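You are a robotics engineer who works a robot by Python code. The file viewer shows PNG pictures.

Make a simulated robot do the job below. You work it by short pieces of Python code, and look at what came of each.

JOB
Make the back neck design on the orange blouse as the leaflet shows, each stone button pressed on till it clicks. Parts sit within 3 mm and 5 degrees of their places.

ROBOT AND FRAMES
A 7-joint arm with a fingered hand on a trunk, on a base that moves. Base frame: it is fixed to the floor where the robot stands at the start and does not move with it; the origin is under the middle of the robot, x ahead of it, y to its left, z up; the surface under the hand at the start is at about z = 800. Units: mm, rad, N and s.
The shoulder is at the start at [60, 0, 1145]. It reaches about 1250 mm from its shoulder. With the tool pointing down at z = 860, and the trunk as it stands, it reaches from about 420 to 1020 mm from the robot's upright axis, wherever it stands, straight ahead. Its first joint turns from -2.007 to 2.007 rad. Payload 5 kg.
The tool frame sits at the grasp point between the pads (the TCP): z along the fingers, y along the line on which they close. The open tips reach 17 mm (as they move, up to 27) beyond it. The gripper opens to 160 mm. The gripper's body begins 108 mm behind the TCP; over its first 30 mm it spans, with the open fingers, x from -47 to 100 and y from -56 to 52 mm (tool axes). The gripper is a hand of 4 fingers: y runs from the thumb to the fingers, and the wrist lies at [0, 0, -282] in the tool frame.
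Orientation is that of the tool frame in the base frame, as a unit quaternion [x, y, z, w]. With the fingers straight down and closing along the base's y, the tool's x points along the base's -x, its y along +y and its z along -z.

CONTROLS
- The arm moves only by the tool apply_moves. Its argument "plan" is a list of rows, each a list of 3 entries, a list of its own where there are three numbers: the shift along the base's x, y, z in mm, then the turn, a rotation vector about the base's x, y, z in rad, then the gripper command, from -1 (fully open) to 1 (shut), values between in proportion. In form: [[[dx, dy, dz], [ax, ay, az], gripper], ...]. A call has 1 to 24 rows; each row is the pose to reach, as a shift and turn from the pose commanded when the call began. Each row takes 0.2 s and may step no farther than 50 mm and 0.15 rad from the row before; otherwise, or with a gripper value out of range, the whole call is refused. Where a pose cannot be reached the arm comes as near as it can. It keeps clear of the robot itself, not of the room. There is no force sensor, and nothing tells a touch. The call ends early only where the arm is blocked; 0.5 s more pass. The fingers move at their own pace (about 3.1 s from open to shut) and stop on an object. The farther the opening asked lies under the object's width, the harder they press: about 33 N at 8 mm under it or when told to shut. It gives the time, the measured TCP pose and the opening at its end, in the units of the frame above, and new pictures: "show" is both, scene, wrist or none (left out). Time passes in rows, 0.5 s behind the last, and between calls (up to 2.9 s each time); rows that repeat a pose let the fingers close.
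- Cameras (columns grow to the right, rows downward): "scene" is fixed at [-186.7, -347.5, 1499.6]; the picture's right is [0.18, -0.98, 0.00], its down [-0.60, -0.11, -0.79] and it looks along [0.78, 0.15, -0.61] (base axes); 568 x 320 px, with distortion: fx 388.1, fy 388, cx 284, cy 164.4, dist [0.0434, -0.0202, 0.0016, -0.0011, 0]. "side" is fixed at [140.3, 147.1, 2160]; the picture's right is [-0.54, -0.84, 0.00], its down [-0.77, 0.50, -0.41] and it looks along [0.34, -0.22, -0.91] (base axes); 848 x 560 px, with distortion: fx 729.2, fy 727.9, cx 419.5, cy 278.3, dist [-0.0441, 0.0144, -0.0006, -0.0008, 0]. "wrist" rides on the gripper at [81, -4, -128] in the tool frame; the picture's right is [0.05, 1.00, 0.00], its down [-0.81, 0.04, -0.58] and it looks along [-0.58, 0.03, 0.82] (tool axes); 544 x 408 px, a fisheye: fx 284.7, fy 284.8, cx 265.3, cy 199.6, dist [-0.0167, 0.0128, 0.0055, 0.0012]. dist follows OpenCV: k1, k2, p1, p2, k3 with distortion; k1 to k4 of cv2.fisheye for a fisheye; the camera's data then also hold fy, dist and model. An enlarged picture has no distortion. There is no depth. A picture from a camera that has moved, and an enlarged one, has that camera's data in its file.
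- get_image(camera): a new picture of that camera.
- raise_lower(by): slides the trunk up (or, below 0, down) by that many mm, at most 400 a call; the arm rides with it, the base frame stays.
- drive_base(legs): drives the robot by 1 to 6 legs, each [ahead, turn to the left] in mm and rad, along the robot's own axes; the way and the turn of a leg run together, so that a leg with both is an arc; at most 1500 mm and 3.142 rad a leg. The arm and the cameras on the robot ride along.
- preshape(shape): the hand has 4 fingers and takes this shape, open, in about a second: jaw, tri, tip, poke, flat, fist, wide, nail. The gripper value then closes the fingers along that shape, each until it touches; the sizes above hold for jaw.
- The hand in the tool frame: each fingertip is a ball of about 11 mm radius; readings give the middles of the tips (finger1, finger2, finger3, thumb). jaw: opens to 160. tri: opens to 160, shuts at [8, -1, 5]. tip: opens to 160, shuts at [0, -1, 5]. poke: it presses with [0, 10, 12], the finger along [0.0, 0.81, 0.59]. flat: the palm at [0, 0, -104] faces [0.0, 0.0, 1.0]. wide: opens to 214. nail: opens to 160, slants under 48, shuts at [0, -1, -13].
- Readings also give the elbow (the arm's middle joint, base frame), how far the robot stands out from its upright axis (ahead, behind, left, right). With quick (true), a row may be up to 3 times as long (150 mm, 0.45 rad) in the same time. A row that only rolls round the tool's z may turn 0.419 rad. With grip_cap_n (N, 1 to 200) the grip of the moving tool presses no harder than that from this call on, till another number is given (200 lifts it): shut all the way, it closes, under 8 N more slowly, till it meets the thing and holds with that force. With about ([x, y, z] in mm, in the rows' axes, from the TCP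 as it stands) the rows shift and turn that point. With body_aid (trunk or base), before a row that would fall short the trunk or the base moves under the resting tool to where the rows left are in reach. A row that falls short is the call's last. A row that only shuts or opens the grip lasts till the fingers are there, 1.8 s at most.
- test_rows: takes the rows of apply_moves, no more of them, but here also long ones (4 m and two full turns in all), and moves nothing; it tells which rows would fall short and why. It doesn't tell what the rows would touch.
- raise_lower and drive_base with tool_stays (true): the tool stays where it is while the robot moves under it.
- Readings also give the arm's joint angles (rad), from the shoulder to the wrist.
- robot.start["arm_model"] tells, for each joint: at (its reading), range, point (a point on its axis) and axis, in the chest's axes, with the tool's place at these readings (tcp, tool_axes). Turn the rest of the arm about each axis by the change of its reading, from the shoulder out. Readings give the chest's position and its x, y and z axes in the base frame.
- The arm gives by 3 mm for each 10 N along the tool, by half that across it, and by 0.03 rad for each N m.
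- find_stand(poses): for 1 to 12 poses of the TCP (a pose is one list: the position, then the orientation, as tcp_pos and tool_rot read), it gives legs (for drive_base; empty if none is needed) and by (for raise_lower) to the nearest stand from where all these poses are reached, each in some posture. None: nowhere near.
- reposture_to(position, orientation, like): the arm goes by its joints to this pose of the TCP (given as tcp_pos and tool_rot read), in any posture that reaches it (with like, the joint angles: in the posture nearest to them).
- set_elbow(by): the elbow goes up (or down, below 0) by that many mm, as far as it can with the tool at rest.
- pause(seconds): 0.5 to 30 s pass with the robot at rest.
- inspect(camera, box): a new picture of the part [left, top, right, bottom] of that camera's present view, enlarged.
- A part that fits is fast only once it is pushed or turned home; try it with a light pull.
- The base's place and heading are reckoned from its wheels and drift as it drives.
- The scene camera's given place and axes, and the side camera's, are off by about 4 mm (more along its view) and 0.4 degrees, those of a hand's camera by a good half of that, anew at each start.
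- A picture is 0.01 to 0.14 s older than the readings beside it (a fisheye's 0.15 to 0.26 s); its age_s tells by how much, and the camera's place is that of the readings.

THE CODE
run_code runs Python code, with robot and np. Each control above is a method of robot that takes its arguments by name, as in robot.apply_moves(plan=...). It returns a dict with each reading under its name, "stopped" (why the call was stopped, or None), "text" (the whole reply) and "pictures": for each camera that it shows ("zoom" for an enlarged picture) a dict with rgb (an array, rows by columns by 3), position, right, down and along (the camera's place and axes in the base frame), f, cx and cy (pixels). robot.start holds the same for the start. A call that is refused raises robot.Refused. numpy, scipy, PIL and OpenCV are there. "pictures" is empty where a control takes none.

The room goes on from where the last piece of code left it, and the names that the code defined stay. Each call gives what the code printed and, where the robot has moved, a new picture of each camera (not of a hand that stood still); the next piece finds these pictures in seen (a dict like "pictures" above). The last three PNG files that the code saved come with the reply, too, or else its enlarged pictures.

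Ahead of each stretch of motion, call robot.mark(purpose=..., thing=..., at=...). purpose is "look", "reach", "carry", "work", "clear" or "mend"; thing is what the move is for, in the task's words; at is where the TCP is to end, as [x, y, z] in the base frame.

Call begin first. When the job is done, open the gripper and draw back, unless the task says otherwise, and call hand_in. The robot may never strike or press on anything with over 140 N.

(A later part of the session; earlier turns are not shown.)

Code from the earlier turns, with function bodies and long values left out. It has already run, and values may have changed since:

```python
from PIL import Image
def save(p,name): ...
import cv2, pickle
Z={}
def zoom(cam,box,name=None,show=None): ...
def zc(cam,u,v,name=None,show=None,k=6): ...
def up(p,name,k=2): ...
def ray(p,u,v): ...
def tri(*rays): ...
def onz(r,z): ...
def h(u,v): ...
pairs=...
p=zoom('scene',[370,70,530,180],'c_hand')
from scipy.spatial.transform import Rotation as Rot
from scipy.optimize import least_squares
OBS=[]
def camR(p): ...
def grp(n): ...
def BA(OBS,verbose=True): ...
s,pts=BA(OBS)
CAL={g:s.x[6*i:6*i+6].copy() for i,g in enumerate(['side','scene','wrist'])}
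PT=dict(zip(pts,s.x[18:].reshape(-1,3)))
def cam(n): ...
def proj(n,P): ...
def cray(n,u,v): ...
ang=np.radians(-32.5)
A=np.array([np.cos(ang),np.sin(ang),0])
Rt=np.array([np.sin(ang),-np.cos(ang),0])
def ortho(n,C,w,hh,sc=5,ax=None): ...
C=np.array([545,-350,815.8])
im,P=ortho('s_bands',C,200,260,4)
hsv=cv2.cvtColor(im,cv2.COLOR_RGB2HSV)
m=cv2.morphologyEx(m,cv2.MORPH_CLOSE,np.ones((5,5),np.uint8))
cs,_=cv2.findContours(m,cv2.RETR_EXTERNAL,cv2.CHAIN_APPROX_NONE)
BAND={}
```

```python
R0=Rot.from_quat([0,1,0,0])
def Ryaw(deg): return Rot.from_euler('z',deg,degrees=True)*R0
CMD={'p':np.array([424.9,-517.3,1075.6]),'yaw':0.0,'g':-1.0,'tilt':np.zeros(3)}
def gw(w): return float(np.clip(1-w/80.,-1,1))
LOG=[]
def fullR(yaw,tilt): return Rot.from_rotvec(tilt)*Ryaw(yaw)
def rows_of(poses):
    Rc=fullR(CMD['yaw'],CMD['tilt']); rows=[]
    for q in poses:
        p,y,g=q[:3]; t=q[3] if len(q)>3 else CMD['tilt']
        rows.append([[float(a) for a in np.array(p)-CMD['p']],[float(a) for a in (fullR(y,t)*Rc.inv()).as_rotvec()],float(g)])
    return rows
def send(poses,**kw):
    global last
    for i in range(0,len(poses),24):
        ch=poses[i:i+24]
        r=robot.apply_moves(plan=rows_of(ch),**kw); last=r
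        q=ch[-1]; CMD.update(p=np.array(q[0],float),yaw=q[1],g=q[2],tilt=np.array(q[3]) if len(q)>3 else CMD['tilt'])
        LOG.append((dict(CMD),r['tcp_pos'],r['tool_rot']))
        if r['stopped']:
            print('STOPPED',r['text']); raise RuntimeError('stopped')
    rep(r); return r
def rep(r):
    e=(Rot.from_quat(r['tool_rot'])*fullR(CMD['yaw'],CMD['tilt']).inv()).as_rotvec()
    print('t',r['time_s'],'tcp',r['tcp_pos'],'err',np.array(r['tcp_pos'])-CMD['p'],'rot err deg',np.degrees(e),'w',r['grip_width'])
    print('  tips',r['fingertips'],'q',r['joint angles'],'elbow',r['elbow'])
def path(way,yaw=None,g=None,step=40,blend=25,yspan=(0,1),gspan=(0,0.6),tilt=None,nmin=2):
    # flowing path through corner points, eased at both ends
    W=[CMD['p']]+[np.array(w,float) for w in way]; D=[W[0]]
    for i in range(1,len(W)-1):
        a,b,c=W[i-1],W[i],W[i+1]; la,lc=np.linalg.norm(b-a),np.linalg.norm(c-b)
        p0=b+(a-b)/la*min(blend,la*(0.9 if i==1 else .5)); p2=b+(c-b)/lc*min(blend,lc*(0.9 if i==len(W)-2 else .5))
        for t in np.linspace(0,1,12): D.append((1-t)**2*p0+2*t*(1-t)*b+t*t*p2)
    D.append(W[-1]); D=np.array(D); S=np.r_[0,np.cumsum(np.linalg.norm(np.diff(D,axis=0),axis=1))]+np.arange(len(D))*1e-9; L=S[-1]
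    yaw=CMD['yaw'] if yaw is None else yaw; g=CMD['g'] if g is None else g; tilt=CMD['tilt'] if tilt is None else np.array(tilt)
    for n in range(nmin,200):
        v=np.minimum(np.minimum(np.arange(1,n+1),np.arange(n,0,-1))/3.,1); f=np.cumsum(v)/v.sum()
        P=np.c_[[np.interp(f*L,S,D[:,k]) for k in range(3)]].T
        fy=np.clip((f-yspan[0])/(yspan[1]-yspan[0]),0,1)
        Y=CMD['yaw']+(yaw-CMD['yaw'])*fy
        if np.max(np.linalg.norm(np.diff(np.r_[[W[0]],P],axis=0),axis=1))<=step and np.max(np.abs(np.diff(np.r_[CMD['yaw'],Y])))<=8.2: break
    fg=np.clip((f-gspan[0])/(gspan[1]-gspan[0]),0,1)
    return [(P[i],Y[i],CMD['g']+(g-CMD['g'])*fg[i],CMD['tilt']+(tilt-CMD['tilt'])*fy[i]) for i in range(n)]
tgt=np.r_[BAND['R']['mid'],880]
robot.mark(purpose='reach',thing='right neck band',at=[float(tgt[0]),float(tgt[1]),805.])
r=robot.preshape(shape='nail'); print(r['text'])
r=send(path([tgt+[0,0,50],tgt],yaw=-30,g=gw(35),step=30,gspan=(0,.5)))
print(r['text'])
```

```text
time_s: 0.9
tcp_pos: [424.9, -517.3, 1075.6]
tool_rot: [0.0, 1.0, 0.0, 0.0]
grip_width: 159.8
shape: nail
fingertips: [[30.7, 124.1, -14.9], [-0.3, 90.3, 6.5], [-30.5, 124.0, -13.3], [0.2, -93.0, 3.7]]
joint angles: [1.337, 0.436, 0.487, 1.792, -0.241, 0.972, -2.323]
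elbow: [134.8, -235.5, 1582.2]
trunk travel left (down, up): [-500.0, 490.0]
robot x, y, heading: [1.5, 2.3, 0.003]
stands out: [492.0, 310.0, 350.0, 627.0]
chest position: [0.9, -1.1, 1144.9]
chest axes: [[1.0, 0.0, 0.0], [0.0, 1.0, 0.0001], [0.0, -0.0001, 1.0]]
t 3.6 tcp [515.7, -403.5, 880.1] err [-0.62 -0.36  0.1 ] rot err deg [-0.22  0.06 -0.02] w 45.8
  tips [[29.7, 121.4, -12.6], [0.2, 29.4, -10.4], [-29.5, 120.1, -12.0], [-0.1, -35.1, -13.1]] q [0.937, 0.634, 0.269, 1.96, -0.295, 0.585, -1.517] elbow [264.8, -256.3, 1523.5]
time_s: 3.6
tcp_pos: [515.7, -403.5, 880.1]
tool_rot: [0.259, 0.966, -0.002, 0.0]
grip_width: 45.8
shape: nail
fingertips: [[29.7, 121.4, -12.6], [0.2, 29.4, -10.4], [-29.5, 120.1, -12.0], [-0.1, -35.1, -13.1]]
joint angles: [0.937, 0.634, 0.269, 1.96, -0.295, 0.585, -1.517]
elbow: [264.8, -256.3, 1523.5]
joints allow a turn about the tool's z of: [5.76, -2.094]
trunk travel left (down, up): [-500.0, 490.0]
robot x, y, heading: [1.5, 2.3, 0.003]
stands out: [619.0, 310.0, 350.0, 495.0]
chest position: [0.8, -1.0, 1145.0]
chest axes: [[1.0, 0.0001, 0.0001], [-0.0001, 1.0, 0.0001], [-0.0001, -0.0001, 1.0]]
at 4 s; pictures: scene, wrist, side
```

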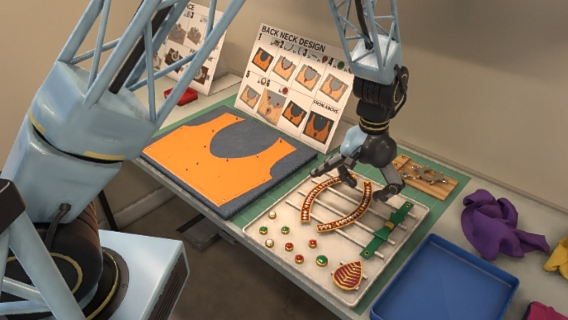

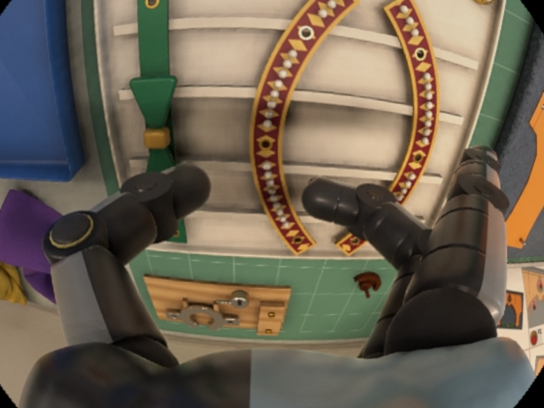

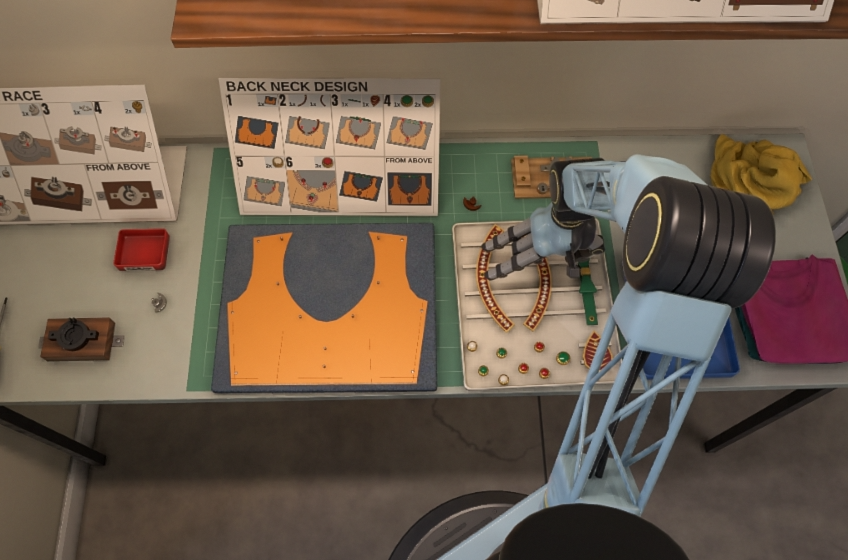

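```python
p=zoom('wrist',[150,60,390,270],'w1_a'); up(p,'a.png'); print({k:v for k,v in p.items() if k!='rgb'},p['rgb'].shape)
p=zoom('scene',[300,135,415,215],'c1_hand'); up(p,'b.png')
p=zoom('side',[470,195,620,300],'s1_hand','c.png')
r=robot.get_image(camera='wrist'); print(r['text']); print(r.keys())
```

```text
{'position': array([ 442.8, -367.2, 1006.2]), 'right': array([ 0.45,  0.89, -0.  ]), 'down': array([ 0.73, -0.37,  0.58]), 'along': array([ 0.51, -0.27, -0.82]), 'f': 549.3, 'cx': 259.6, 'cy': 356.2, 'age_s': 0.152} (544, 544, 3)
taken
dict_keys(['stopped', 'text', 'taken', 'pictures'])
at 4 s; pictures: a.png, b.png, c.png
```

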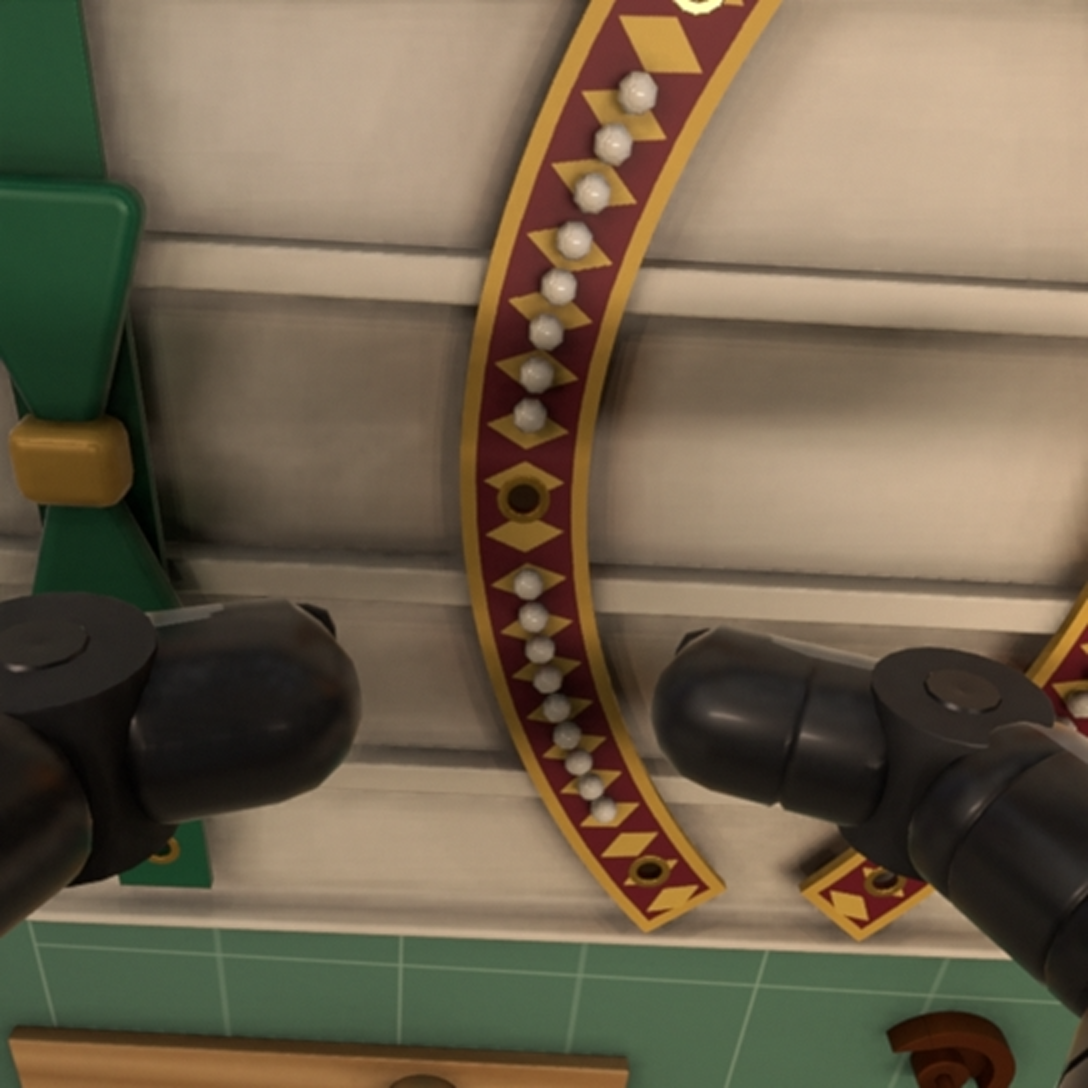

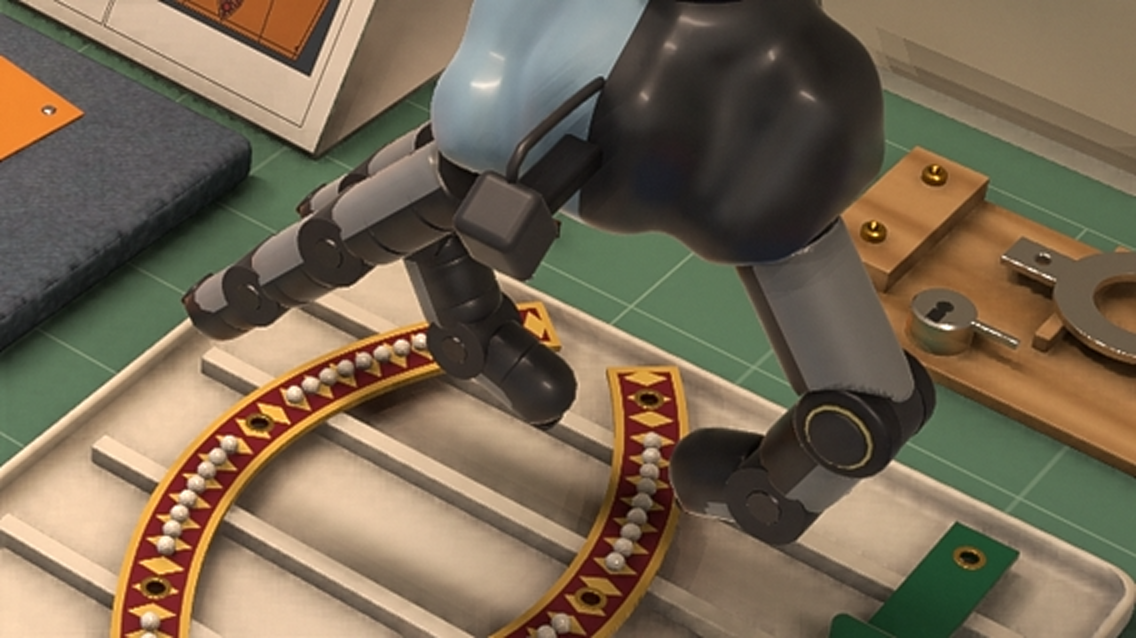

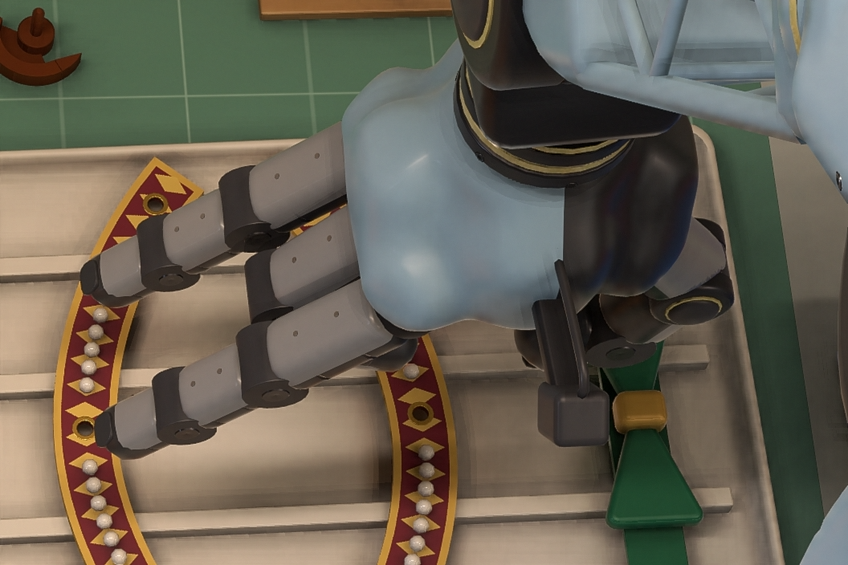

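```python
p=zoom('wrist',[150,140,240,230],'w1_th'); a=p['rgb']
p=zoom('wrist',[285,150,375,240],'w1_fi'); b=p['rgb']
def bright(a,gm=0.55): return (255*(a/255.)**gm).astype(np.uint8)
Image.fromarray(bright(np.hstack([a,b]))).save('a.png')
p=zc('scene',362,180,'c1_tips',k=7); Image.fromarray(bright(cv2.resize(p['rgb'],None,fx=2.5,fy=2.5,interpolation=cv2.INTER_CUBIC))).save('b.png')
p=zc('side',510,258,'s1_tips',k=9); Image.fromarray(bright(p['rgb'])).save('c.png')
for n in ['w1_th','w1_fi','c1_tips','s1_tips']: print(n,{k:v for k,v in Z[n].items() if k in('f','cx','cy')},Z[n]['rgb'].shape)
```

```text
w1_th {'f': 1564.1, 'cx': 683.6, 'cy': 359.6} (544, 544, 3)
w1_fi {'f': 1591.4, 'cx': -110.3, 'cy': 299.9} (544, 544, 3)
c1_tips {'f': 2695.8, 'cx': -256.5, 'cy': 51.4} (319, 568, 3)
s1_tips {'f': 6555.8, 'cx': -391.3, 'cy': 465.4} (565, 848, 3)
at 4 s; pictures: a.png, b.png, c.png
```

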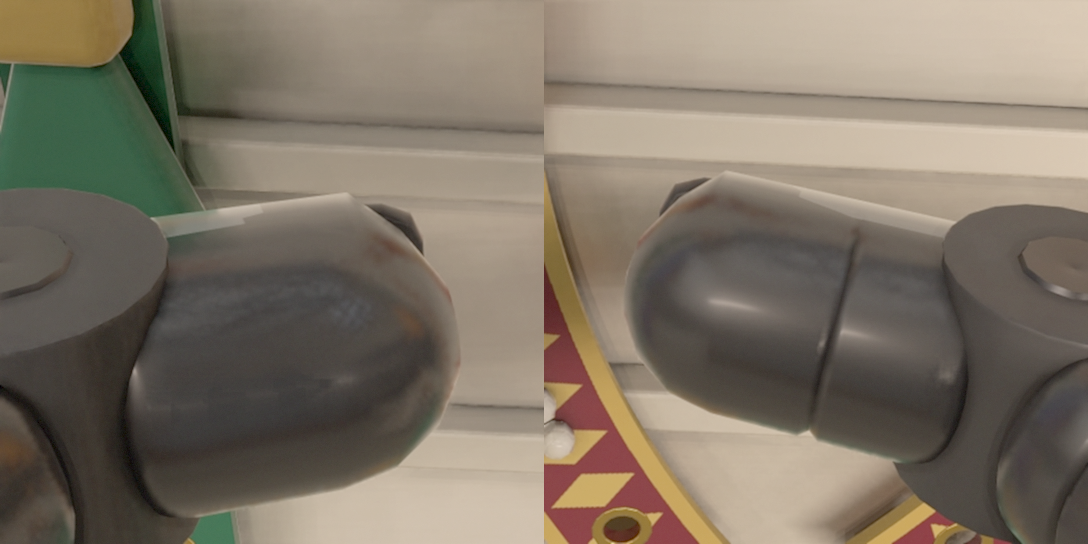

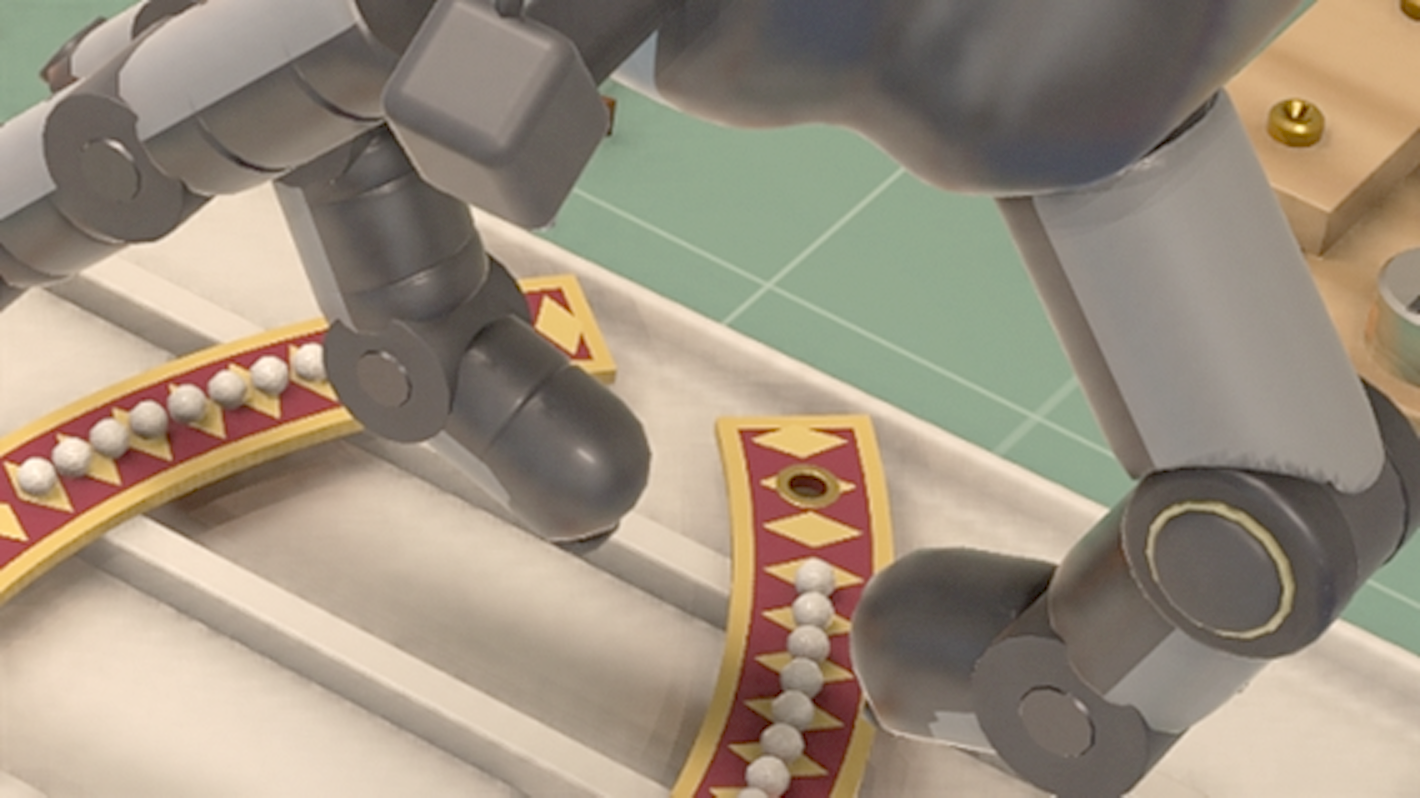

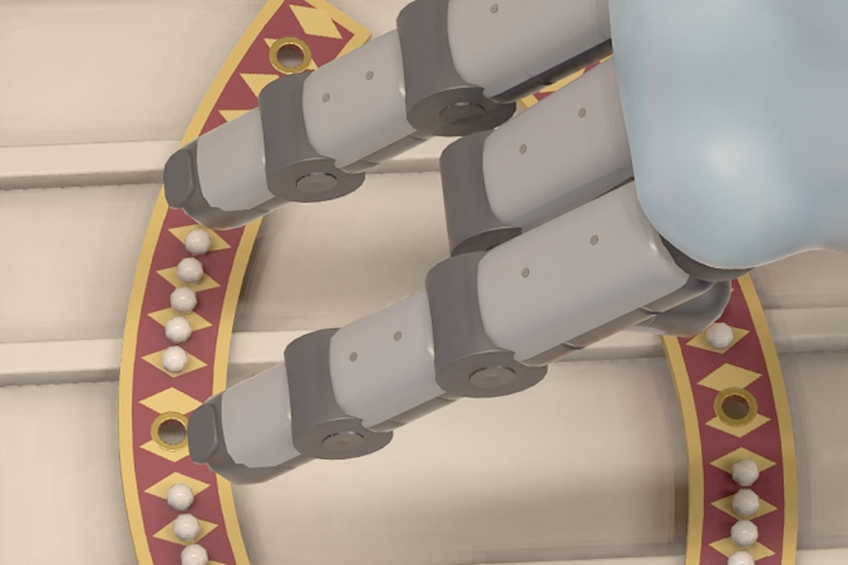

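```python
from scipy import ndimage as ndi
def ringfit(n,P0,rs=(3.0,4.9),search=2.5,sc=12,ret=False,arc=None):
    im,P=ortho(n,P0,22,22,sc); f=cv2.GaussianBlur(np.sqrt(im.astype(np.float32)),(0,0),1.5)
    gx=cv2.Sobel(f,-1,1,0); gy=cv2.Sobel(f,-1,0,1); c0=(im.shape[0]-1)/2
    th=np.linspace(0,2*np.pi,72,endpoint=False); cs,sn=np.cos(th),np.sin(th)
    def score(dx,dy):
        t=0
        for r in rs:
            X=(c0+(dx[...,None]+r*cs)*sc).astype(np.float32).reshape(-1,72); Y=(c0+(dy[...,None]+r*sn)*sc).astype(np.float32).reshape(-1,72)
            g=cv2.remap(gx,X,Y,cv2.INTER_LINEAR)*cs[:,None]+cv2.remap(gy,X,Y,cv2.INTER_LINEAR)*sn[:,None]
            t=t+np.sqrt(np.linalg.norm(g,axis=-1)).mean(-1)
        return t.reshape(dx.shape)
    g=np.arange(-search,search+.01,.1); dx,dy=np.meshgrid(g,g); S=score(dx,dy); i=np.unravel_index(S.argmax(),S.shape); bx,by=dx[i],dy[i]
    g=np.arange(-.12,.121,.02); dx,dy=np.meshgrid(bx+g,by+g); S=score(dx,dy); i=np.unravel_index(S.argmax(),S.shape); bx,by=dx[i],dy[i]
    Q=np.array(P0)+bx*Rt-by*A
    vis=im.copy()
    for r in rs: cv2.circle(vis,(int((c0+bx*sc)*16),int((c0+by*sc)*16)),int(r*sc*16),(0,255,255),1,cv2.LINE_AA,4)
    return Q,proj(n,Q),vis
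def sheet(ims,name,cols=5):
    hh=max(i.shape[0] for i in ims); w=max(i.shape[1] for i in ims); rows=(len(ims)+cols-1)//cols
    S=np.zeros((rows*hh,cols*w,3),np.uint8)
    for k,i in enumerate(ims): S[(k//cols)*hh:(k//cols)*hh+i.shape[0],(k%cols)*w:(k%cols)*w+i.shape[1]]=i
    Image.fromarray(S).save(name)
def rawproj(p,P,cal=None):
    # pixel in the un-enlarged picture p
    R=camR(p); o=np.array(p['position'],float)
    if cal is not None: o=o+R@cal[:3]; R=R@Rot.from_rotvec(cal[3:]).as_matrix()
    q=((np.asarray(P,float)-o)@R).reshape(1,1,3); K=np.array([[p['f'],0,p['cx']],[0,p['fy'],p['cy']],[0,0,1]])
    if p['model']=='fisheye': return cv2.fisheye.projectPoints(q,np.zeros(3),np.zeros(3),K,np.array(p['dist']))[0].ravel()
    return cv2.projectPoints(q,np.zeros(3),np.zeros(3),K,np.array(p['dist']))[0].ravel()
RAW={}
def refresh(c): RAW[c]=robot.get_image(camera=c)['pictures'][c]
for c in ['side','scene','wrist']: refresh(c)
def look(c,P,name,k=6):
    u,v=rawproj(RAW[c],P,CAL[c]); 
    if c=='wrist':
        w=544/k; l=min(max(u-w/2,0),544-w); t=min(max(v-w/2,0),408-w); return zoom(c,[round(l),round(t),round(l+w),round(t+w)],name)
    return zc(c,u,v,name,k=k)
ims=[]
for k in ['L1','L2','L3','R1','R2','R3','bow_b']:
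    look('wrist',PT[k],'w1_'+k); Q,uv,vis=ringfit('w1_'+k,PT[k]); ims.append(vis); print(k,Q-PT[k])
for k in ['L1','L2','L3','R1','R2','R3','bow_b','bow_t']:
    Q,uv,vis=ringfit('s_bands',PT[k]); ims.append(vis); print(k,Q-PT[k])
for k in ['L1','L2','L3','R1','R2']:
    Q,uv,vis=ringfit('c_bands',PT[k]); ims.append(vis); print(k,Q-PT[k])
sheet(ims,'a.png')
```

```text
L1 [-0.58 -0.91  0.  ]
L2 [-0.47 -1.15  0.  ]
L3 [-0.4  -1.81  0.  ]
R1 [-0.42 -0.59  0.  ]
R2 [-0.37 -0.81  0.  ]
R3 [ 0.05 -1.22  0.  ]
bow_b [ 0.44 -0.73  0.  ]
L1 [-0.1  -0.12  0.  ]
L2 [ 0.29 -0.25  0.  ]
L3 [0.21 0.1  0.  ]
R1 [0.33 0.03 0.  ]
R2 [0.16 0.11 0.  ]
R3 [0.15 0.31 0.  ]
bow_b [0.04 0.17 0.  ]
bow_t [0.2  0.32 0.  ]
L1 [-0.51  0.16  0.  ]
L2 [ 0.23 -0.08  0.  ]
L3 [-0.25 -0.13  0.  ]
R1 [-0.42  0.2   0.  ]
R2 [-0.05 -0.04  0.  ]
at 4 s; pictures: a.png
```

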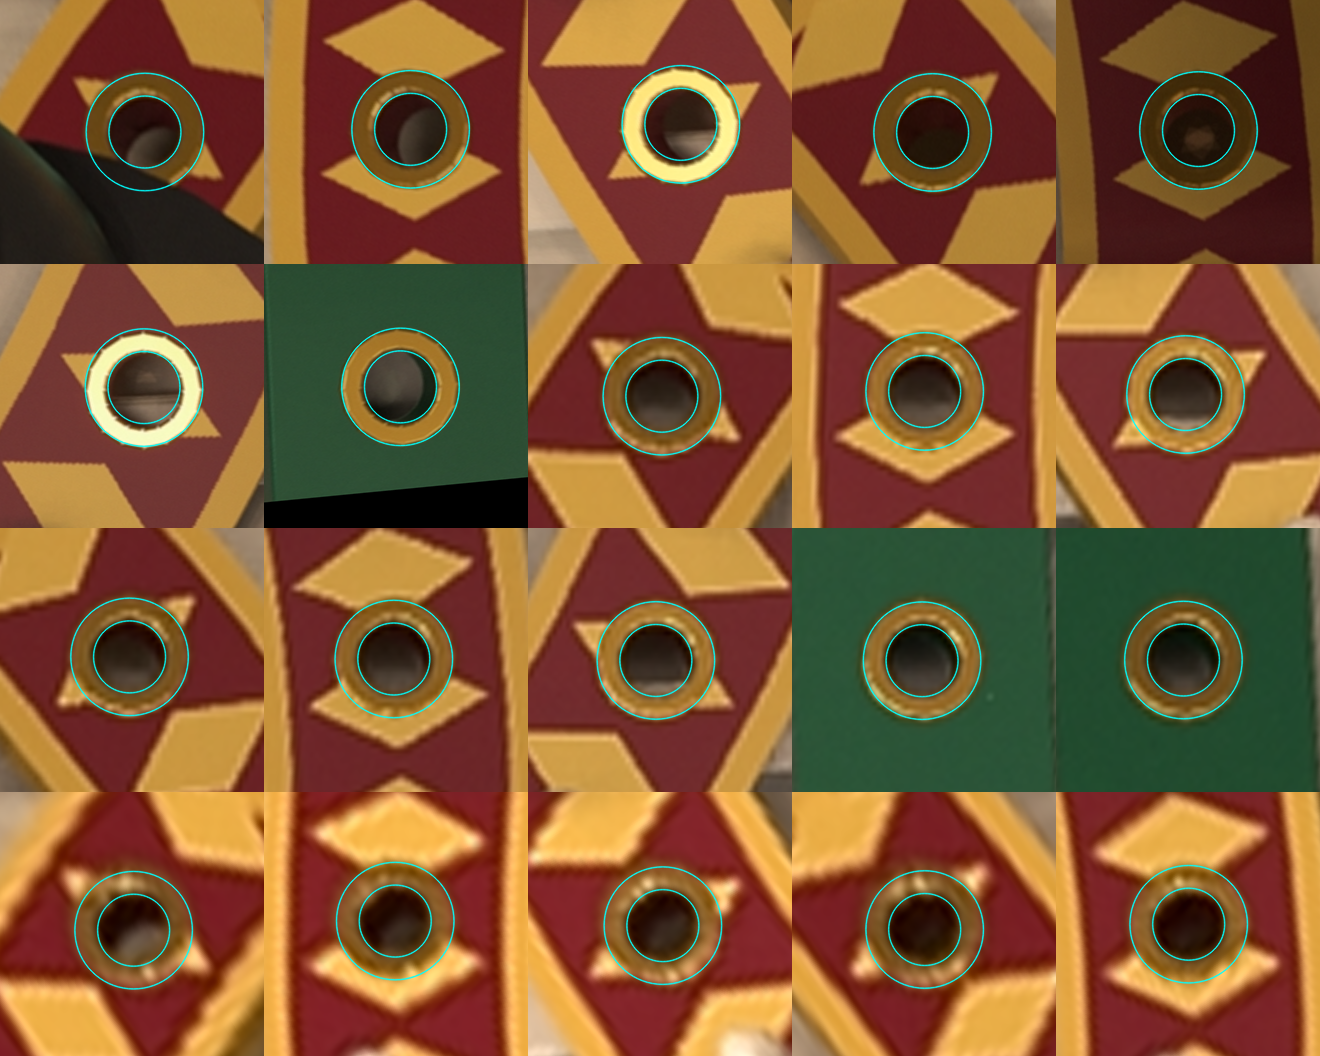

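```python
PT['pL1']=onz(cray('s_blouse',261,47),833.3); print(PT['pL1'])
POSTS=['pL1','pL2','pL3','pR1','pR2','pR3','pC1','pC2']
def crop(n,P,rad=30,k=4):
    u,v=proj(n,P); M=np.array([[k,0,k*(rad-u)],[0,k,k*(rad-v)]]); return cv2.warpAffine(Z[n]['rgb'],M,(2*rad*k,2*rad*k),flags=cv2.INTER_CUBIC)
ims=[]
for c,pre in [('side','s_'),('scene','c_')]:
    for k in POSTS:
        look(c,PT[k],pre+k); ims.append(crop(pre+k,PT[k]-[0,0,3],20,8))
sheet(ims,'a.png',4)
```

```text
[869.78   7.87 833.3 ]
at 4 s; pictures: a.png
```

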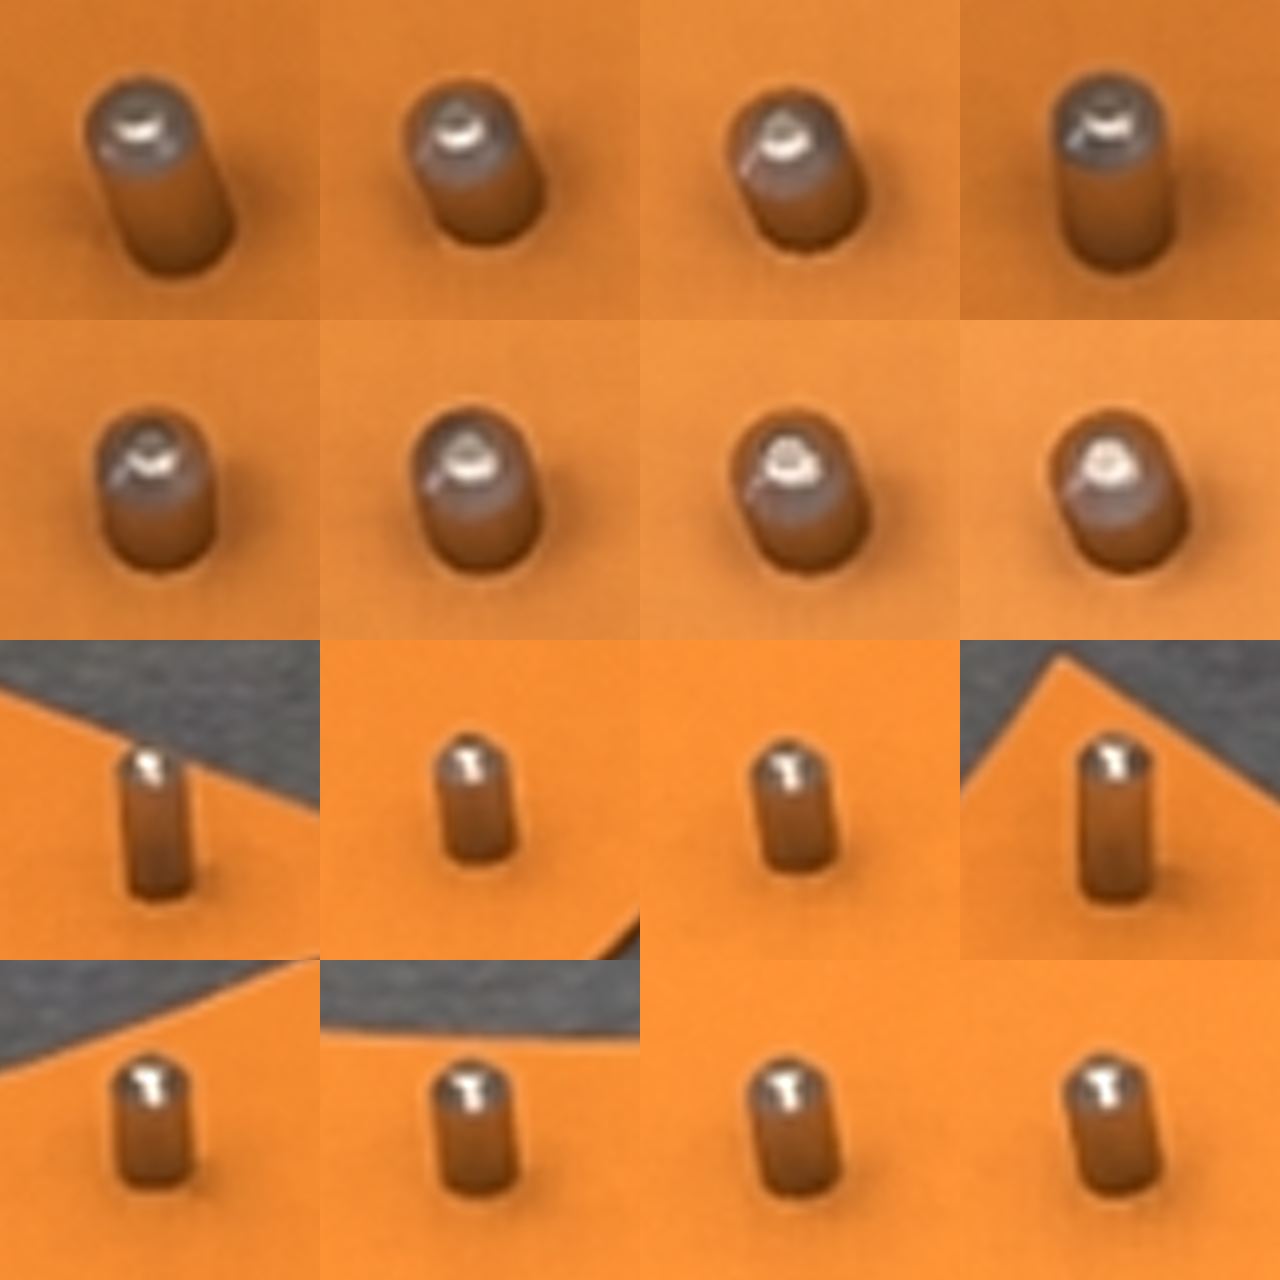

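```python
TH=np.linspace(0,2*np.pi,48,endpoint=False); DIRS=np.c_[np.cos(TH),np.sin(TH)]
def post_contour(n,P,frac=0.80):
    o,R=cam(n); pxmm=Z[n]['f']/((P-o)@R[:,2]); rad=int(np.ceil(9*pxmm)); k=max(2,int(160/rad))
    u,v=proj(n,P); im=crop(n,P,rad,k).astype(np.float32)
    r=im[...,0]; bg=ndi.median_filter(cv2.resize(r,(40,40),interpolation=cv2.INTER_AREA),size=27); bg=cv2.resize(bg,r.shape[::-1])
    sat=(im[...,0]-im[...,2])/(im[...,0]+1)
    m=((r<frac*bg)|(sat<0.6*np.median(sat))).astype(np.uint8)
    lab,nl=ndi.label(m); c=lab[rad*k-k*2:rad*k+k*2,rad*k-k*2:rad*k+k*2]; l=np.bincount(c[c>0]).argmax()
    yy,xx=np.nonzero(lab==l); return np.c_[xx/k-rad+u,yy/k-rad+v],(im,lab==l)
def post_model(B,r,h1,r2,h2):
    c=np.c_[DIRS,np.zeros(48)]
    return np.r_[B+c*r,B+c*r+[0,0,h1],B+c*r2+[0,0,h2]]
SUP={}; ims=[]
for pre in ['s_','c_']:
    for k in POSTS:
        pts_,(im,m)=post_contour(pre+k,PT[k]-[0,0,3]); SUP[pre+k]=(pts_@DIRS.T).max(0)
        im=im.astype(np.uint8).copy(); im[m^ndi.binary_erosion(m)]=(0,255,255); ims.append(cv2.resize(im,(300,300)))
sheet(ims,'a.png',4)
names=[n for n in SUP if n!='c_pL1']
def res(x):
    r=[]
    for i,n in enumerate(names):
        k=n[2:]; B=np.r_[PT[k][:2]+x[6+2*i:8+2*i],823.3]; h1=x[2] if k[2]=='1' and k[1]!='C' else x[1]
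        r.append((proj(n,post_model(B,x[0],h1,x[3],h1+x[4]))@DIRS.T).max(0)-SUP[n])
    return np.concatenate(r)
f=least_squares(res,np.r_[2.4,6,9,1,2,0,np.zeros(2*len(names))],loss='soft_l1',f_scale=.3); print(f.x[:5],np.std(f.fun))
POBS=[]
for i,n in enumerate(names):
    k=n[2:]; B=np.r_[PT[k][:2]+f.x[6+2*i:8+2*i],823.3]; print(n,B); POBS.append(('b'+k[1:],n,*proj(n,B),0.4))
```

```text
[2.76 5.17 7.94 1.91 2.04] 0.6262696704553582
s_pL1 [870.49   7.98 823.3 ]
s_pL2 [785.88  62.45 823.3 ]
s_pL3 [699.72  59.15 823.3 ]
s_pR1 [ 764.64 -160.16  823.3 ]
s_pR2 [ 679.04 -107.17  823.3 ]
s_pR3 [644.9  -27.98 823.3 ]
s_pC1 [616.43  50.77 823.3 ]
s_pC2 [586.03  70.02 823.3 ]
c_pL2 [786.07  62.84 823.3 ]
c_pL3 [699.97  59.72 823.3 ]
c_pR1 [ 764.61 -159.61  823.3 ]
c_pR2 [ 679.12 -106.97  823.3 ]
c_pR3 [644.8  -27.57 823.3 ]
c_pC1 [616.81  51.38 823.3 ]
c_pC2 [586.42  70.53 823.3 ]
at 4 s; pictures: a.png
```

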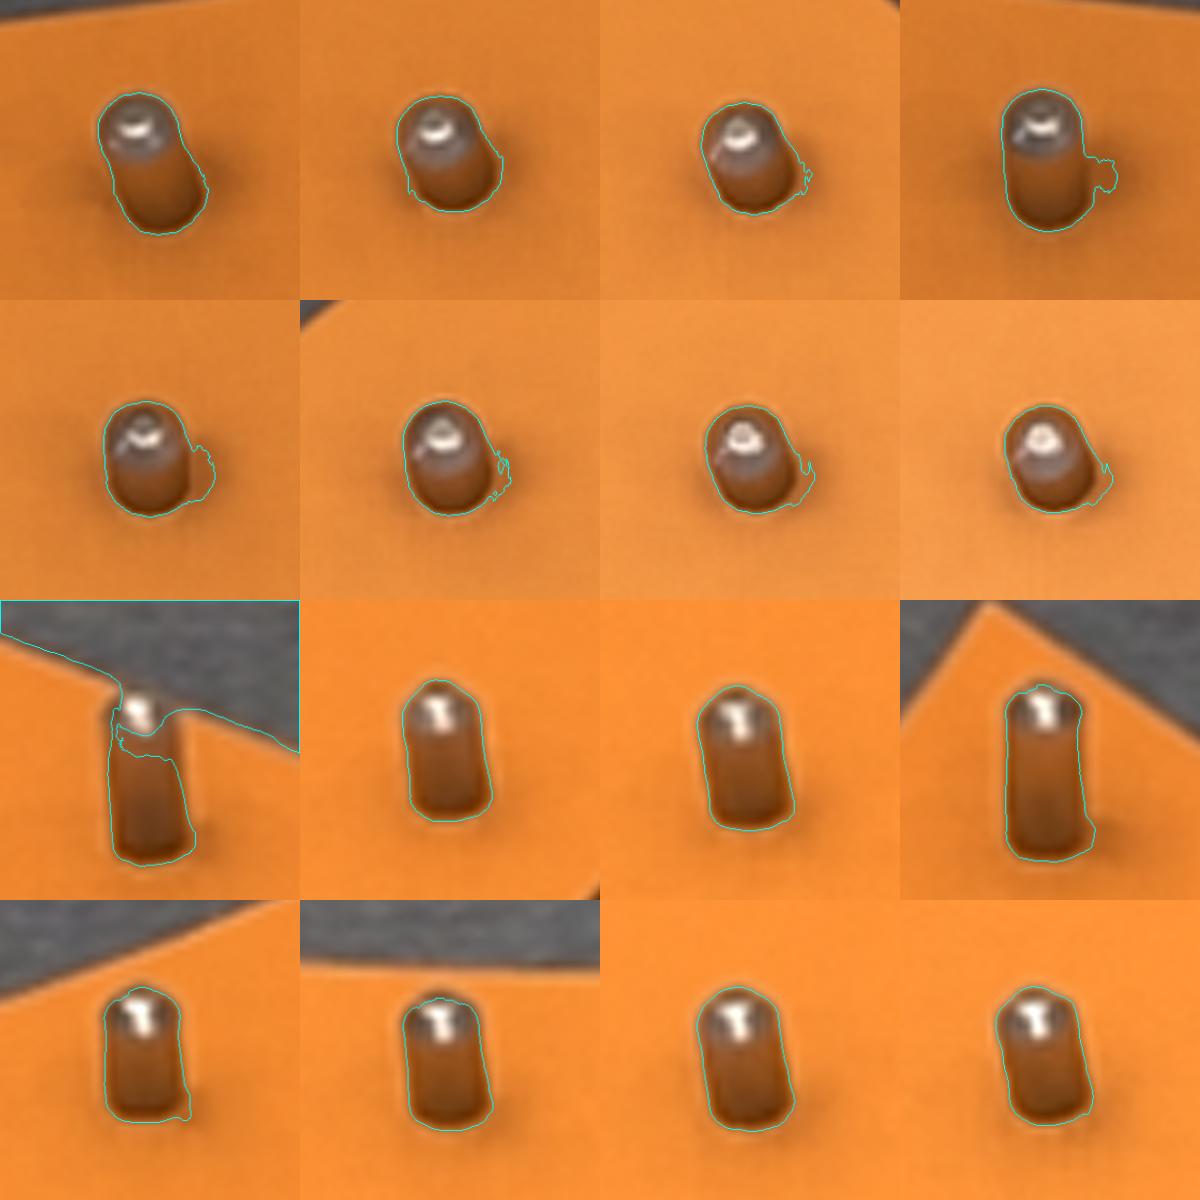

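```python
from scipy.optimize import minimize
def hullpts(uv,N=80):
    H=cv2.convexHull(uv.astype(np.float32)).reshape(-1,2).astype(float); H=np.r_[H,H[:1]]
    S=np.r_[0,np.cumsum(np.linalg.norm(np.diff(H,axis=0),axis=1))]; t=(np.arange(N)+.5)/N*S[-1]
    P=np.c_[np.interp(t,S,H[:,0]),np.interp(t,S,H[:,1])]; T=np.roll(P,-1,0)-np.roll(P,1,0); Nn=np.c_[T[:,1],-T[:,0]]; Nn/=np.linalg.norm(Nn,axis=1)[:,None]
    if ((P-P.mean(0))*Nn).sum()<0: Nn=-Nn
    return P,Nn
GC={}
def grads(n,sig):
    key=(n,id(Z[n]),sig)
    if key not in GC:
        r=Z[n]['rgb'][...,0].astype(float); GC[key]=(ndi.gaussian_filter(r,sig,order=(0,1)),ndi.gaussian_filter(r,sig,order=(1,0)))
    return GC[key]
def pscore(n,B,shape,sig=0.8):
    P,Nn=hullpts(proj(n,post_model(B,*shape))); gx,gy=grads(n,sig)
    g=ndi.map_coordinates(gx,P[:,::-1].T,order=1)*Nn[:,0]+ndi.map_coordinates(gy,P[:,::-1].T,order=1)*Nn[:,1]
    return np.mean(np.sign(g)*np.sqrt(np.abs(g)))
def tall(k): return k[1:] in('L1','R1')
PS=[2.5,5.5,8.5,1.0,2.5]
def shp(k,PS): h1=PS[2] if tall(k) else PS[1]; return (PS[0],h1,PS[3],h1+PS[4])
def postfit(n,k,B0,sig=0.8,search=1.0):
    g=np.arange(-search,search+.01,.25); best=max(((pscore(n,B0+[a,b,0],shp(k,PS),sig),a,b) for a in g for b in g))
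    m=minimize(lambda x:-pscore(n,B0+np.r_[x,0],shp(k,PS),sig),best[1:],method='Nelder-Mead',options=dict(xatol=.01,initial_simplex=np.array(best[1:])+np.array([[0,0],[.2,0],[0,.2]])))
    return B0+np.r_[m.x,0]
BB={pre+k:np.r_[PT[k][:2],823.3] for pre in['s_','c_'] for k in POSTS}
for it in range(3):
    for n in BB: BB[n]=postfit(n,n[2:],BB[n])
    m=minimize(lambda x:-sum(pscore(n,BB[n],shp(n[2:],x)) for n in BB),PS,method='Nelder-Mead',options=dict(maxfev=250)); PS=list(m.x); print(np.array(PS),m.fun)
ims=[];POBS=[]
def draw_on(n,P,uv,rad=20,k=8):
    im=crop(n,P,rad,k); c=proj(n,P); cv2.polylines(im,[((uv-c+rad)*k*16).astype(np.int32)],True,(0,255,255),1,cv2.LINE_AA,4); return im
for n,B in BB.items():
    print(n,B); POBS.append(('b'+n[3:],n,*proj(n,B),0.4)); ims.append(draw_on(n,B+[0,0,4],hullpts(proj(n,post_model(B,*shp(n[2:],PS))))[0]))
sheet(ims,'a.png',4)
```

```text
[2.49 5.77 8.81 1.66 1.61] -90.98374383224804
[2.47 5.96 9.11 1.52 1.56] -91.28649955250529
[2.46 6.06 9.25 1.39 1.6 ] -91.43467926184458
s_pL1 [870.32   8.08 823.3 ]
s_pL2 [785.82  62.51 823.3 ]
s_pL3 [699.73  59.36 823.3 ]
s_pR1 [ 764.56 -159.95  823.3 ]
s_pR2 [ 679.07 -106.93  823.3 ]
s_pR3 [644.89 -27.79 823.3 ]
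s_pC1 [616.52  50.99 823.3 ]
s_pC2 [586.15  70.23 823.3 ]
c_pL1 [870.19   8.49 823.3 ]
c_pL2 [786.02  62.85 823.3 ]
c_pL3 [700.    59.83 823.3 ]
c_pR1 [ 764.69 -159.45  823.3 ]
c_pR2 [ 679.57 -106.61  823.3 ]
c_pR3 [645.23 -27.36 823.3 ]
c_pC1 [616.87  51.46 823.3 ]
c_pC2 [586.45  70.62 823.3 ]
at 4 s; pictures: a.png
```

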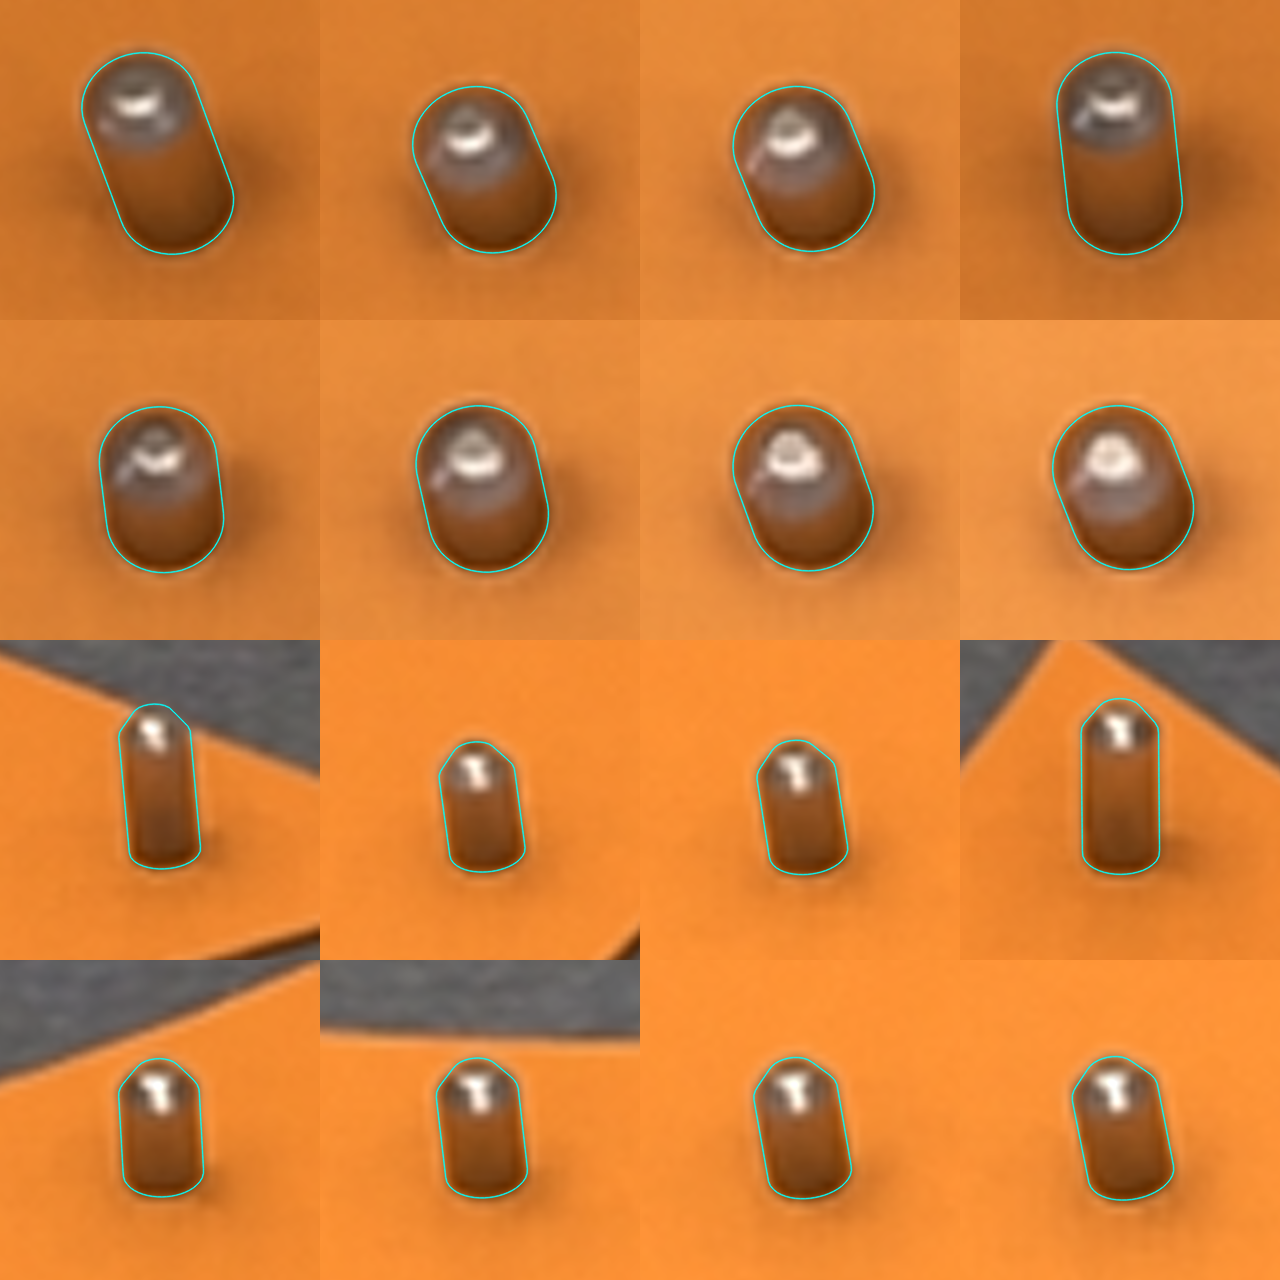

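```python
EOBS=[]
def addring(k,n,sig=0.4):
    Q,uv,vis=ringfit(n,PT[k],search=2.2); EOBS.append((k,n,uv[0],uv[1],sig)); return vis
ims=[]
for k in ['L1','L2','L3','R1','R2','R3','bow_b']: addring(k,'w1_'+k,0.6)
for k in ['L1','L2','L3','R1','R2','R3','bow_b','bow_t']: addring(k,'s_bands')
for k in ['L1','L2','L3','R1','R2','R3']: addring(k,'c_bands')
for k in ['leaf_t','leaf_b','bow_b']:
    for n in ['s_btn','c_btn','w0_a']: ims.append(addring(k,n))
for k in ['bow_b','bow_t','R1','R2','R3','L1','L2']: ims.append(addring(k,'w0_b'))
for k in ['leaf_t','leaf_b','bow_b','bow_t']:
    look('scene',PT[k],'c_'+k); ims.append(addring(k,'c_'+k))
sheet(ims,'a.png',5)
def view(n): return n.split('_')[0] if n[0]=='w' else grp(n)
def BA2(OBS,levels,extra=None):
    pts=sorted({o[0] for o in OBS}); X0=[]
    for k in pts: X0.append(tri(*[cray(o[1],o[2],o[3]) for o in OBS if o[0]==k])[0])
    G=['side','scene','wrist']; V=sorted({view(o[1]) for o in OBS if o[1][0]=='w'}); nc=18+6*len(V)
    RR={o[1]:camR(Z[o[1]]) for o in OBS}; byn={}
    for o in OBS: byn.setdefault(o[1],[]).append(o)
    def res(x):
        P=x[nc:].reshape(-1,3); r=[]
        for n,oo in byn.items():
            p=Z[n]; c=x[6*G.index(grp(n)):][:6]
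            if n[0]=='w': c=c+x[18+6*V.index(view(n)):][:6]
            q=((P[[pts.index(o[0]) for o in oo]]-p['position'])@RR[n]-c[:3])@Rot.from_rotvec(c[3:]).as_matrix()
            a=np.array([o[2:] for o in oo])
            r+=list((p['f']*q[:,0]/q[:,2]+p['cx']-a[:,0])/a[:,2])+list((p['f']*q[:,1]/q[:,2]+p['cy']-a[:,1])/a[:,2])
        for i,g in enumerate(G):
            f=0.55 if g=='wrist' else 1
            r+=list(x[6*i:6*i+3]/(np.array([3,3,5])*f))+list(x[6*i+3:6*i+6]/(0.005*f))
        for i in range(len(V)): r+=list(x[18+6*i:][:3]/0.4)+list(x[21+6*i:][:3]/0.0015)
        for L in levels:
            z=P[[pts.index(k) for k in L],2]; r+=list((z-z.mean())/0.1)
        return np.array(r)
    s=least_squares(res,np.r_[np.zeros(nc),np.ravel(X0)],x_scale=np.r_[[1,1,1,.001,.001,.001]*(3+len(V)),np.ones(3*len(pts))],loss='soft_l1',f_scale=2)
    for i,g in enumerate(G+V): print(g,s.x[6*i:6*i+3],np.degrees(s.x[6*i+3:6*i+6]))
    print('rms',np.sqrt(np.mean(s.fun**2)))
    cov=np.linalg.inv(s.jac.T@s.jac); sd=np.sqrt(np.diag(cov)); print('sd wrist',sd[12:15],np.degrees(sd[15:18]),'sd pt',sd[nc:nc+3])
    return {g:s.x[6*i:6*i+6].copy() for i,g in enumerate(G+V)},dict(zip(pts,s.x[nc:].reshape(-1,3)))
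LEV=[['L1','L2','L3','R1','R2','R3'],['b'+k[1:] for k in POSTS]]
C2,P2=BA2(EOBS+POBS,LEV)
for k,v in P2.items(): print(k,v)
```

```text
side [1.67 0.3  1.32] [-0.02  0.11 -0.11]
scene [-2.11  5.29 -2.79] [-0.12  0.13  0.25]
wrist [ 0.26  0.92 -1.52] [ 0.11 -0.05 -0.06]
w0 [-0.1  -0.03  0.06] [-0.02  0.   -0.05]
w1 [ 0.11  0.08 -0.09] [ 0.05 -0.02  0.03]
rms 0.35091475950044404
sd wrist [1.19 1.42 1.92] [0.09 0.1  0.11] sd pt [1.44 1.24 2.23]
L1 [ 647.69 -373.72  814.78]
L2 [ 584.02 -296.04  814.8 ]
L3 [ 500.98 -272.74  814.78]
R1 [ 619.18 -423.06  814.79]
R2 [ 520.08 -406.4   814.82]
R3 [ 458.62 -346.11  814.79]
bC1 [615.08  50.86 823.59]
bC2 [584.7   70.07 823.58]
bL1 [868.82   8.08 823.58]
bL2 [784.36  62.43 823.58]
bL3 [698.27  59.28 823.59]
bR1 [ 763.18 -159.94  823.58]
bR2 [ 677.74 -107.04  823.59]
bR3 [643.48 -27.89 823.59]
bow_b [ 387.88 -424.05  814.95]
bow_t [ 559.7  -523.45  814.97]
leaf_b [ 311.19 -380.47  815.11]
leaf_t [ 342.25 -398.47  815.1 ]
at 4 s; pictures: a.png
```

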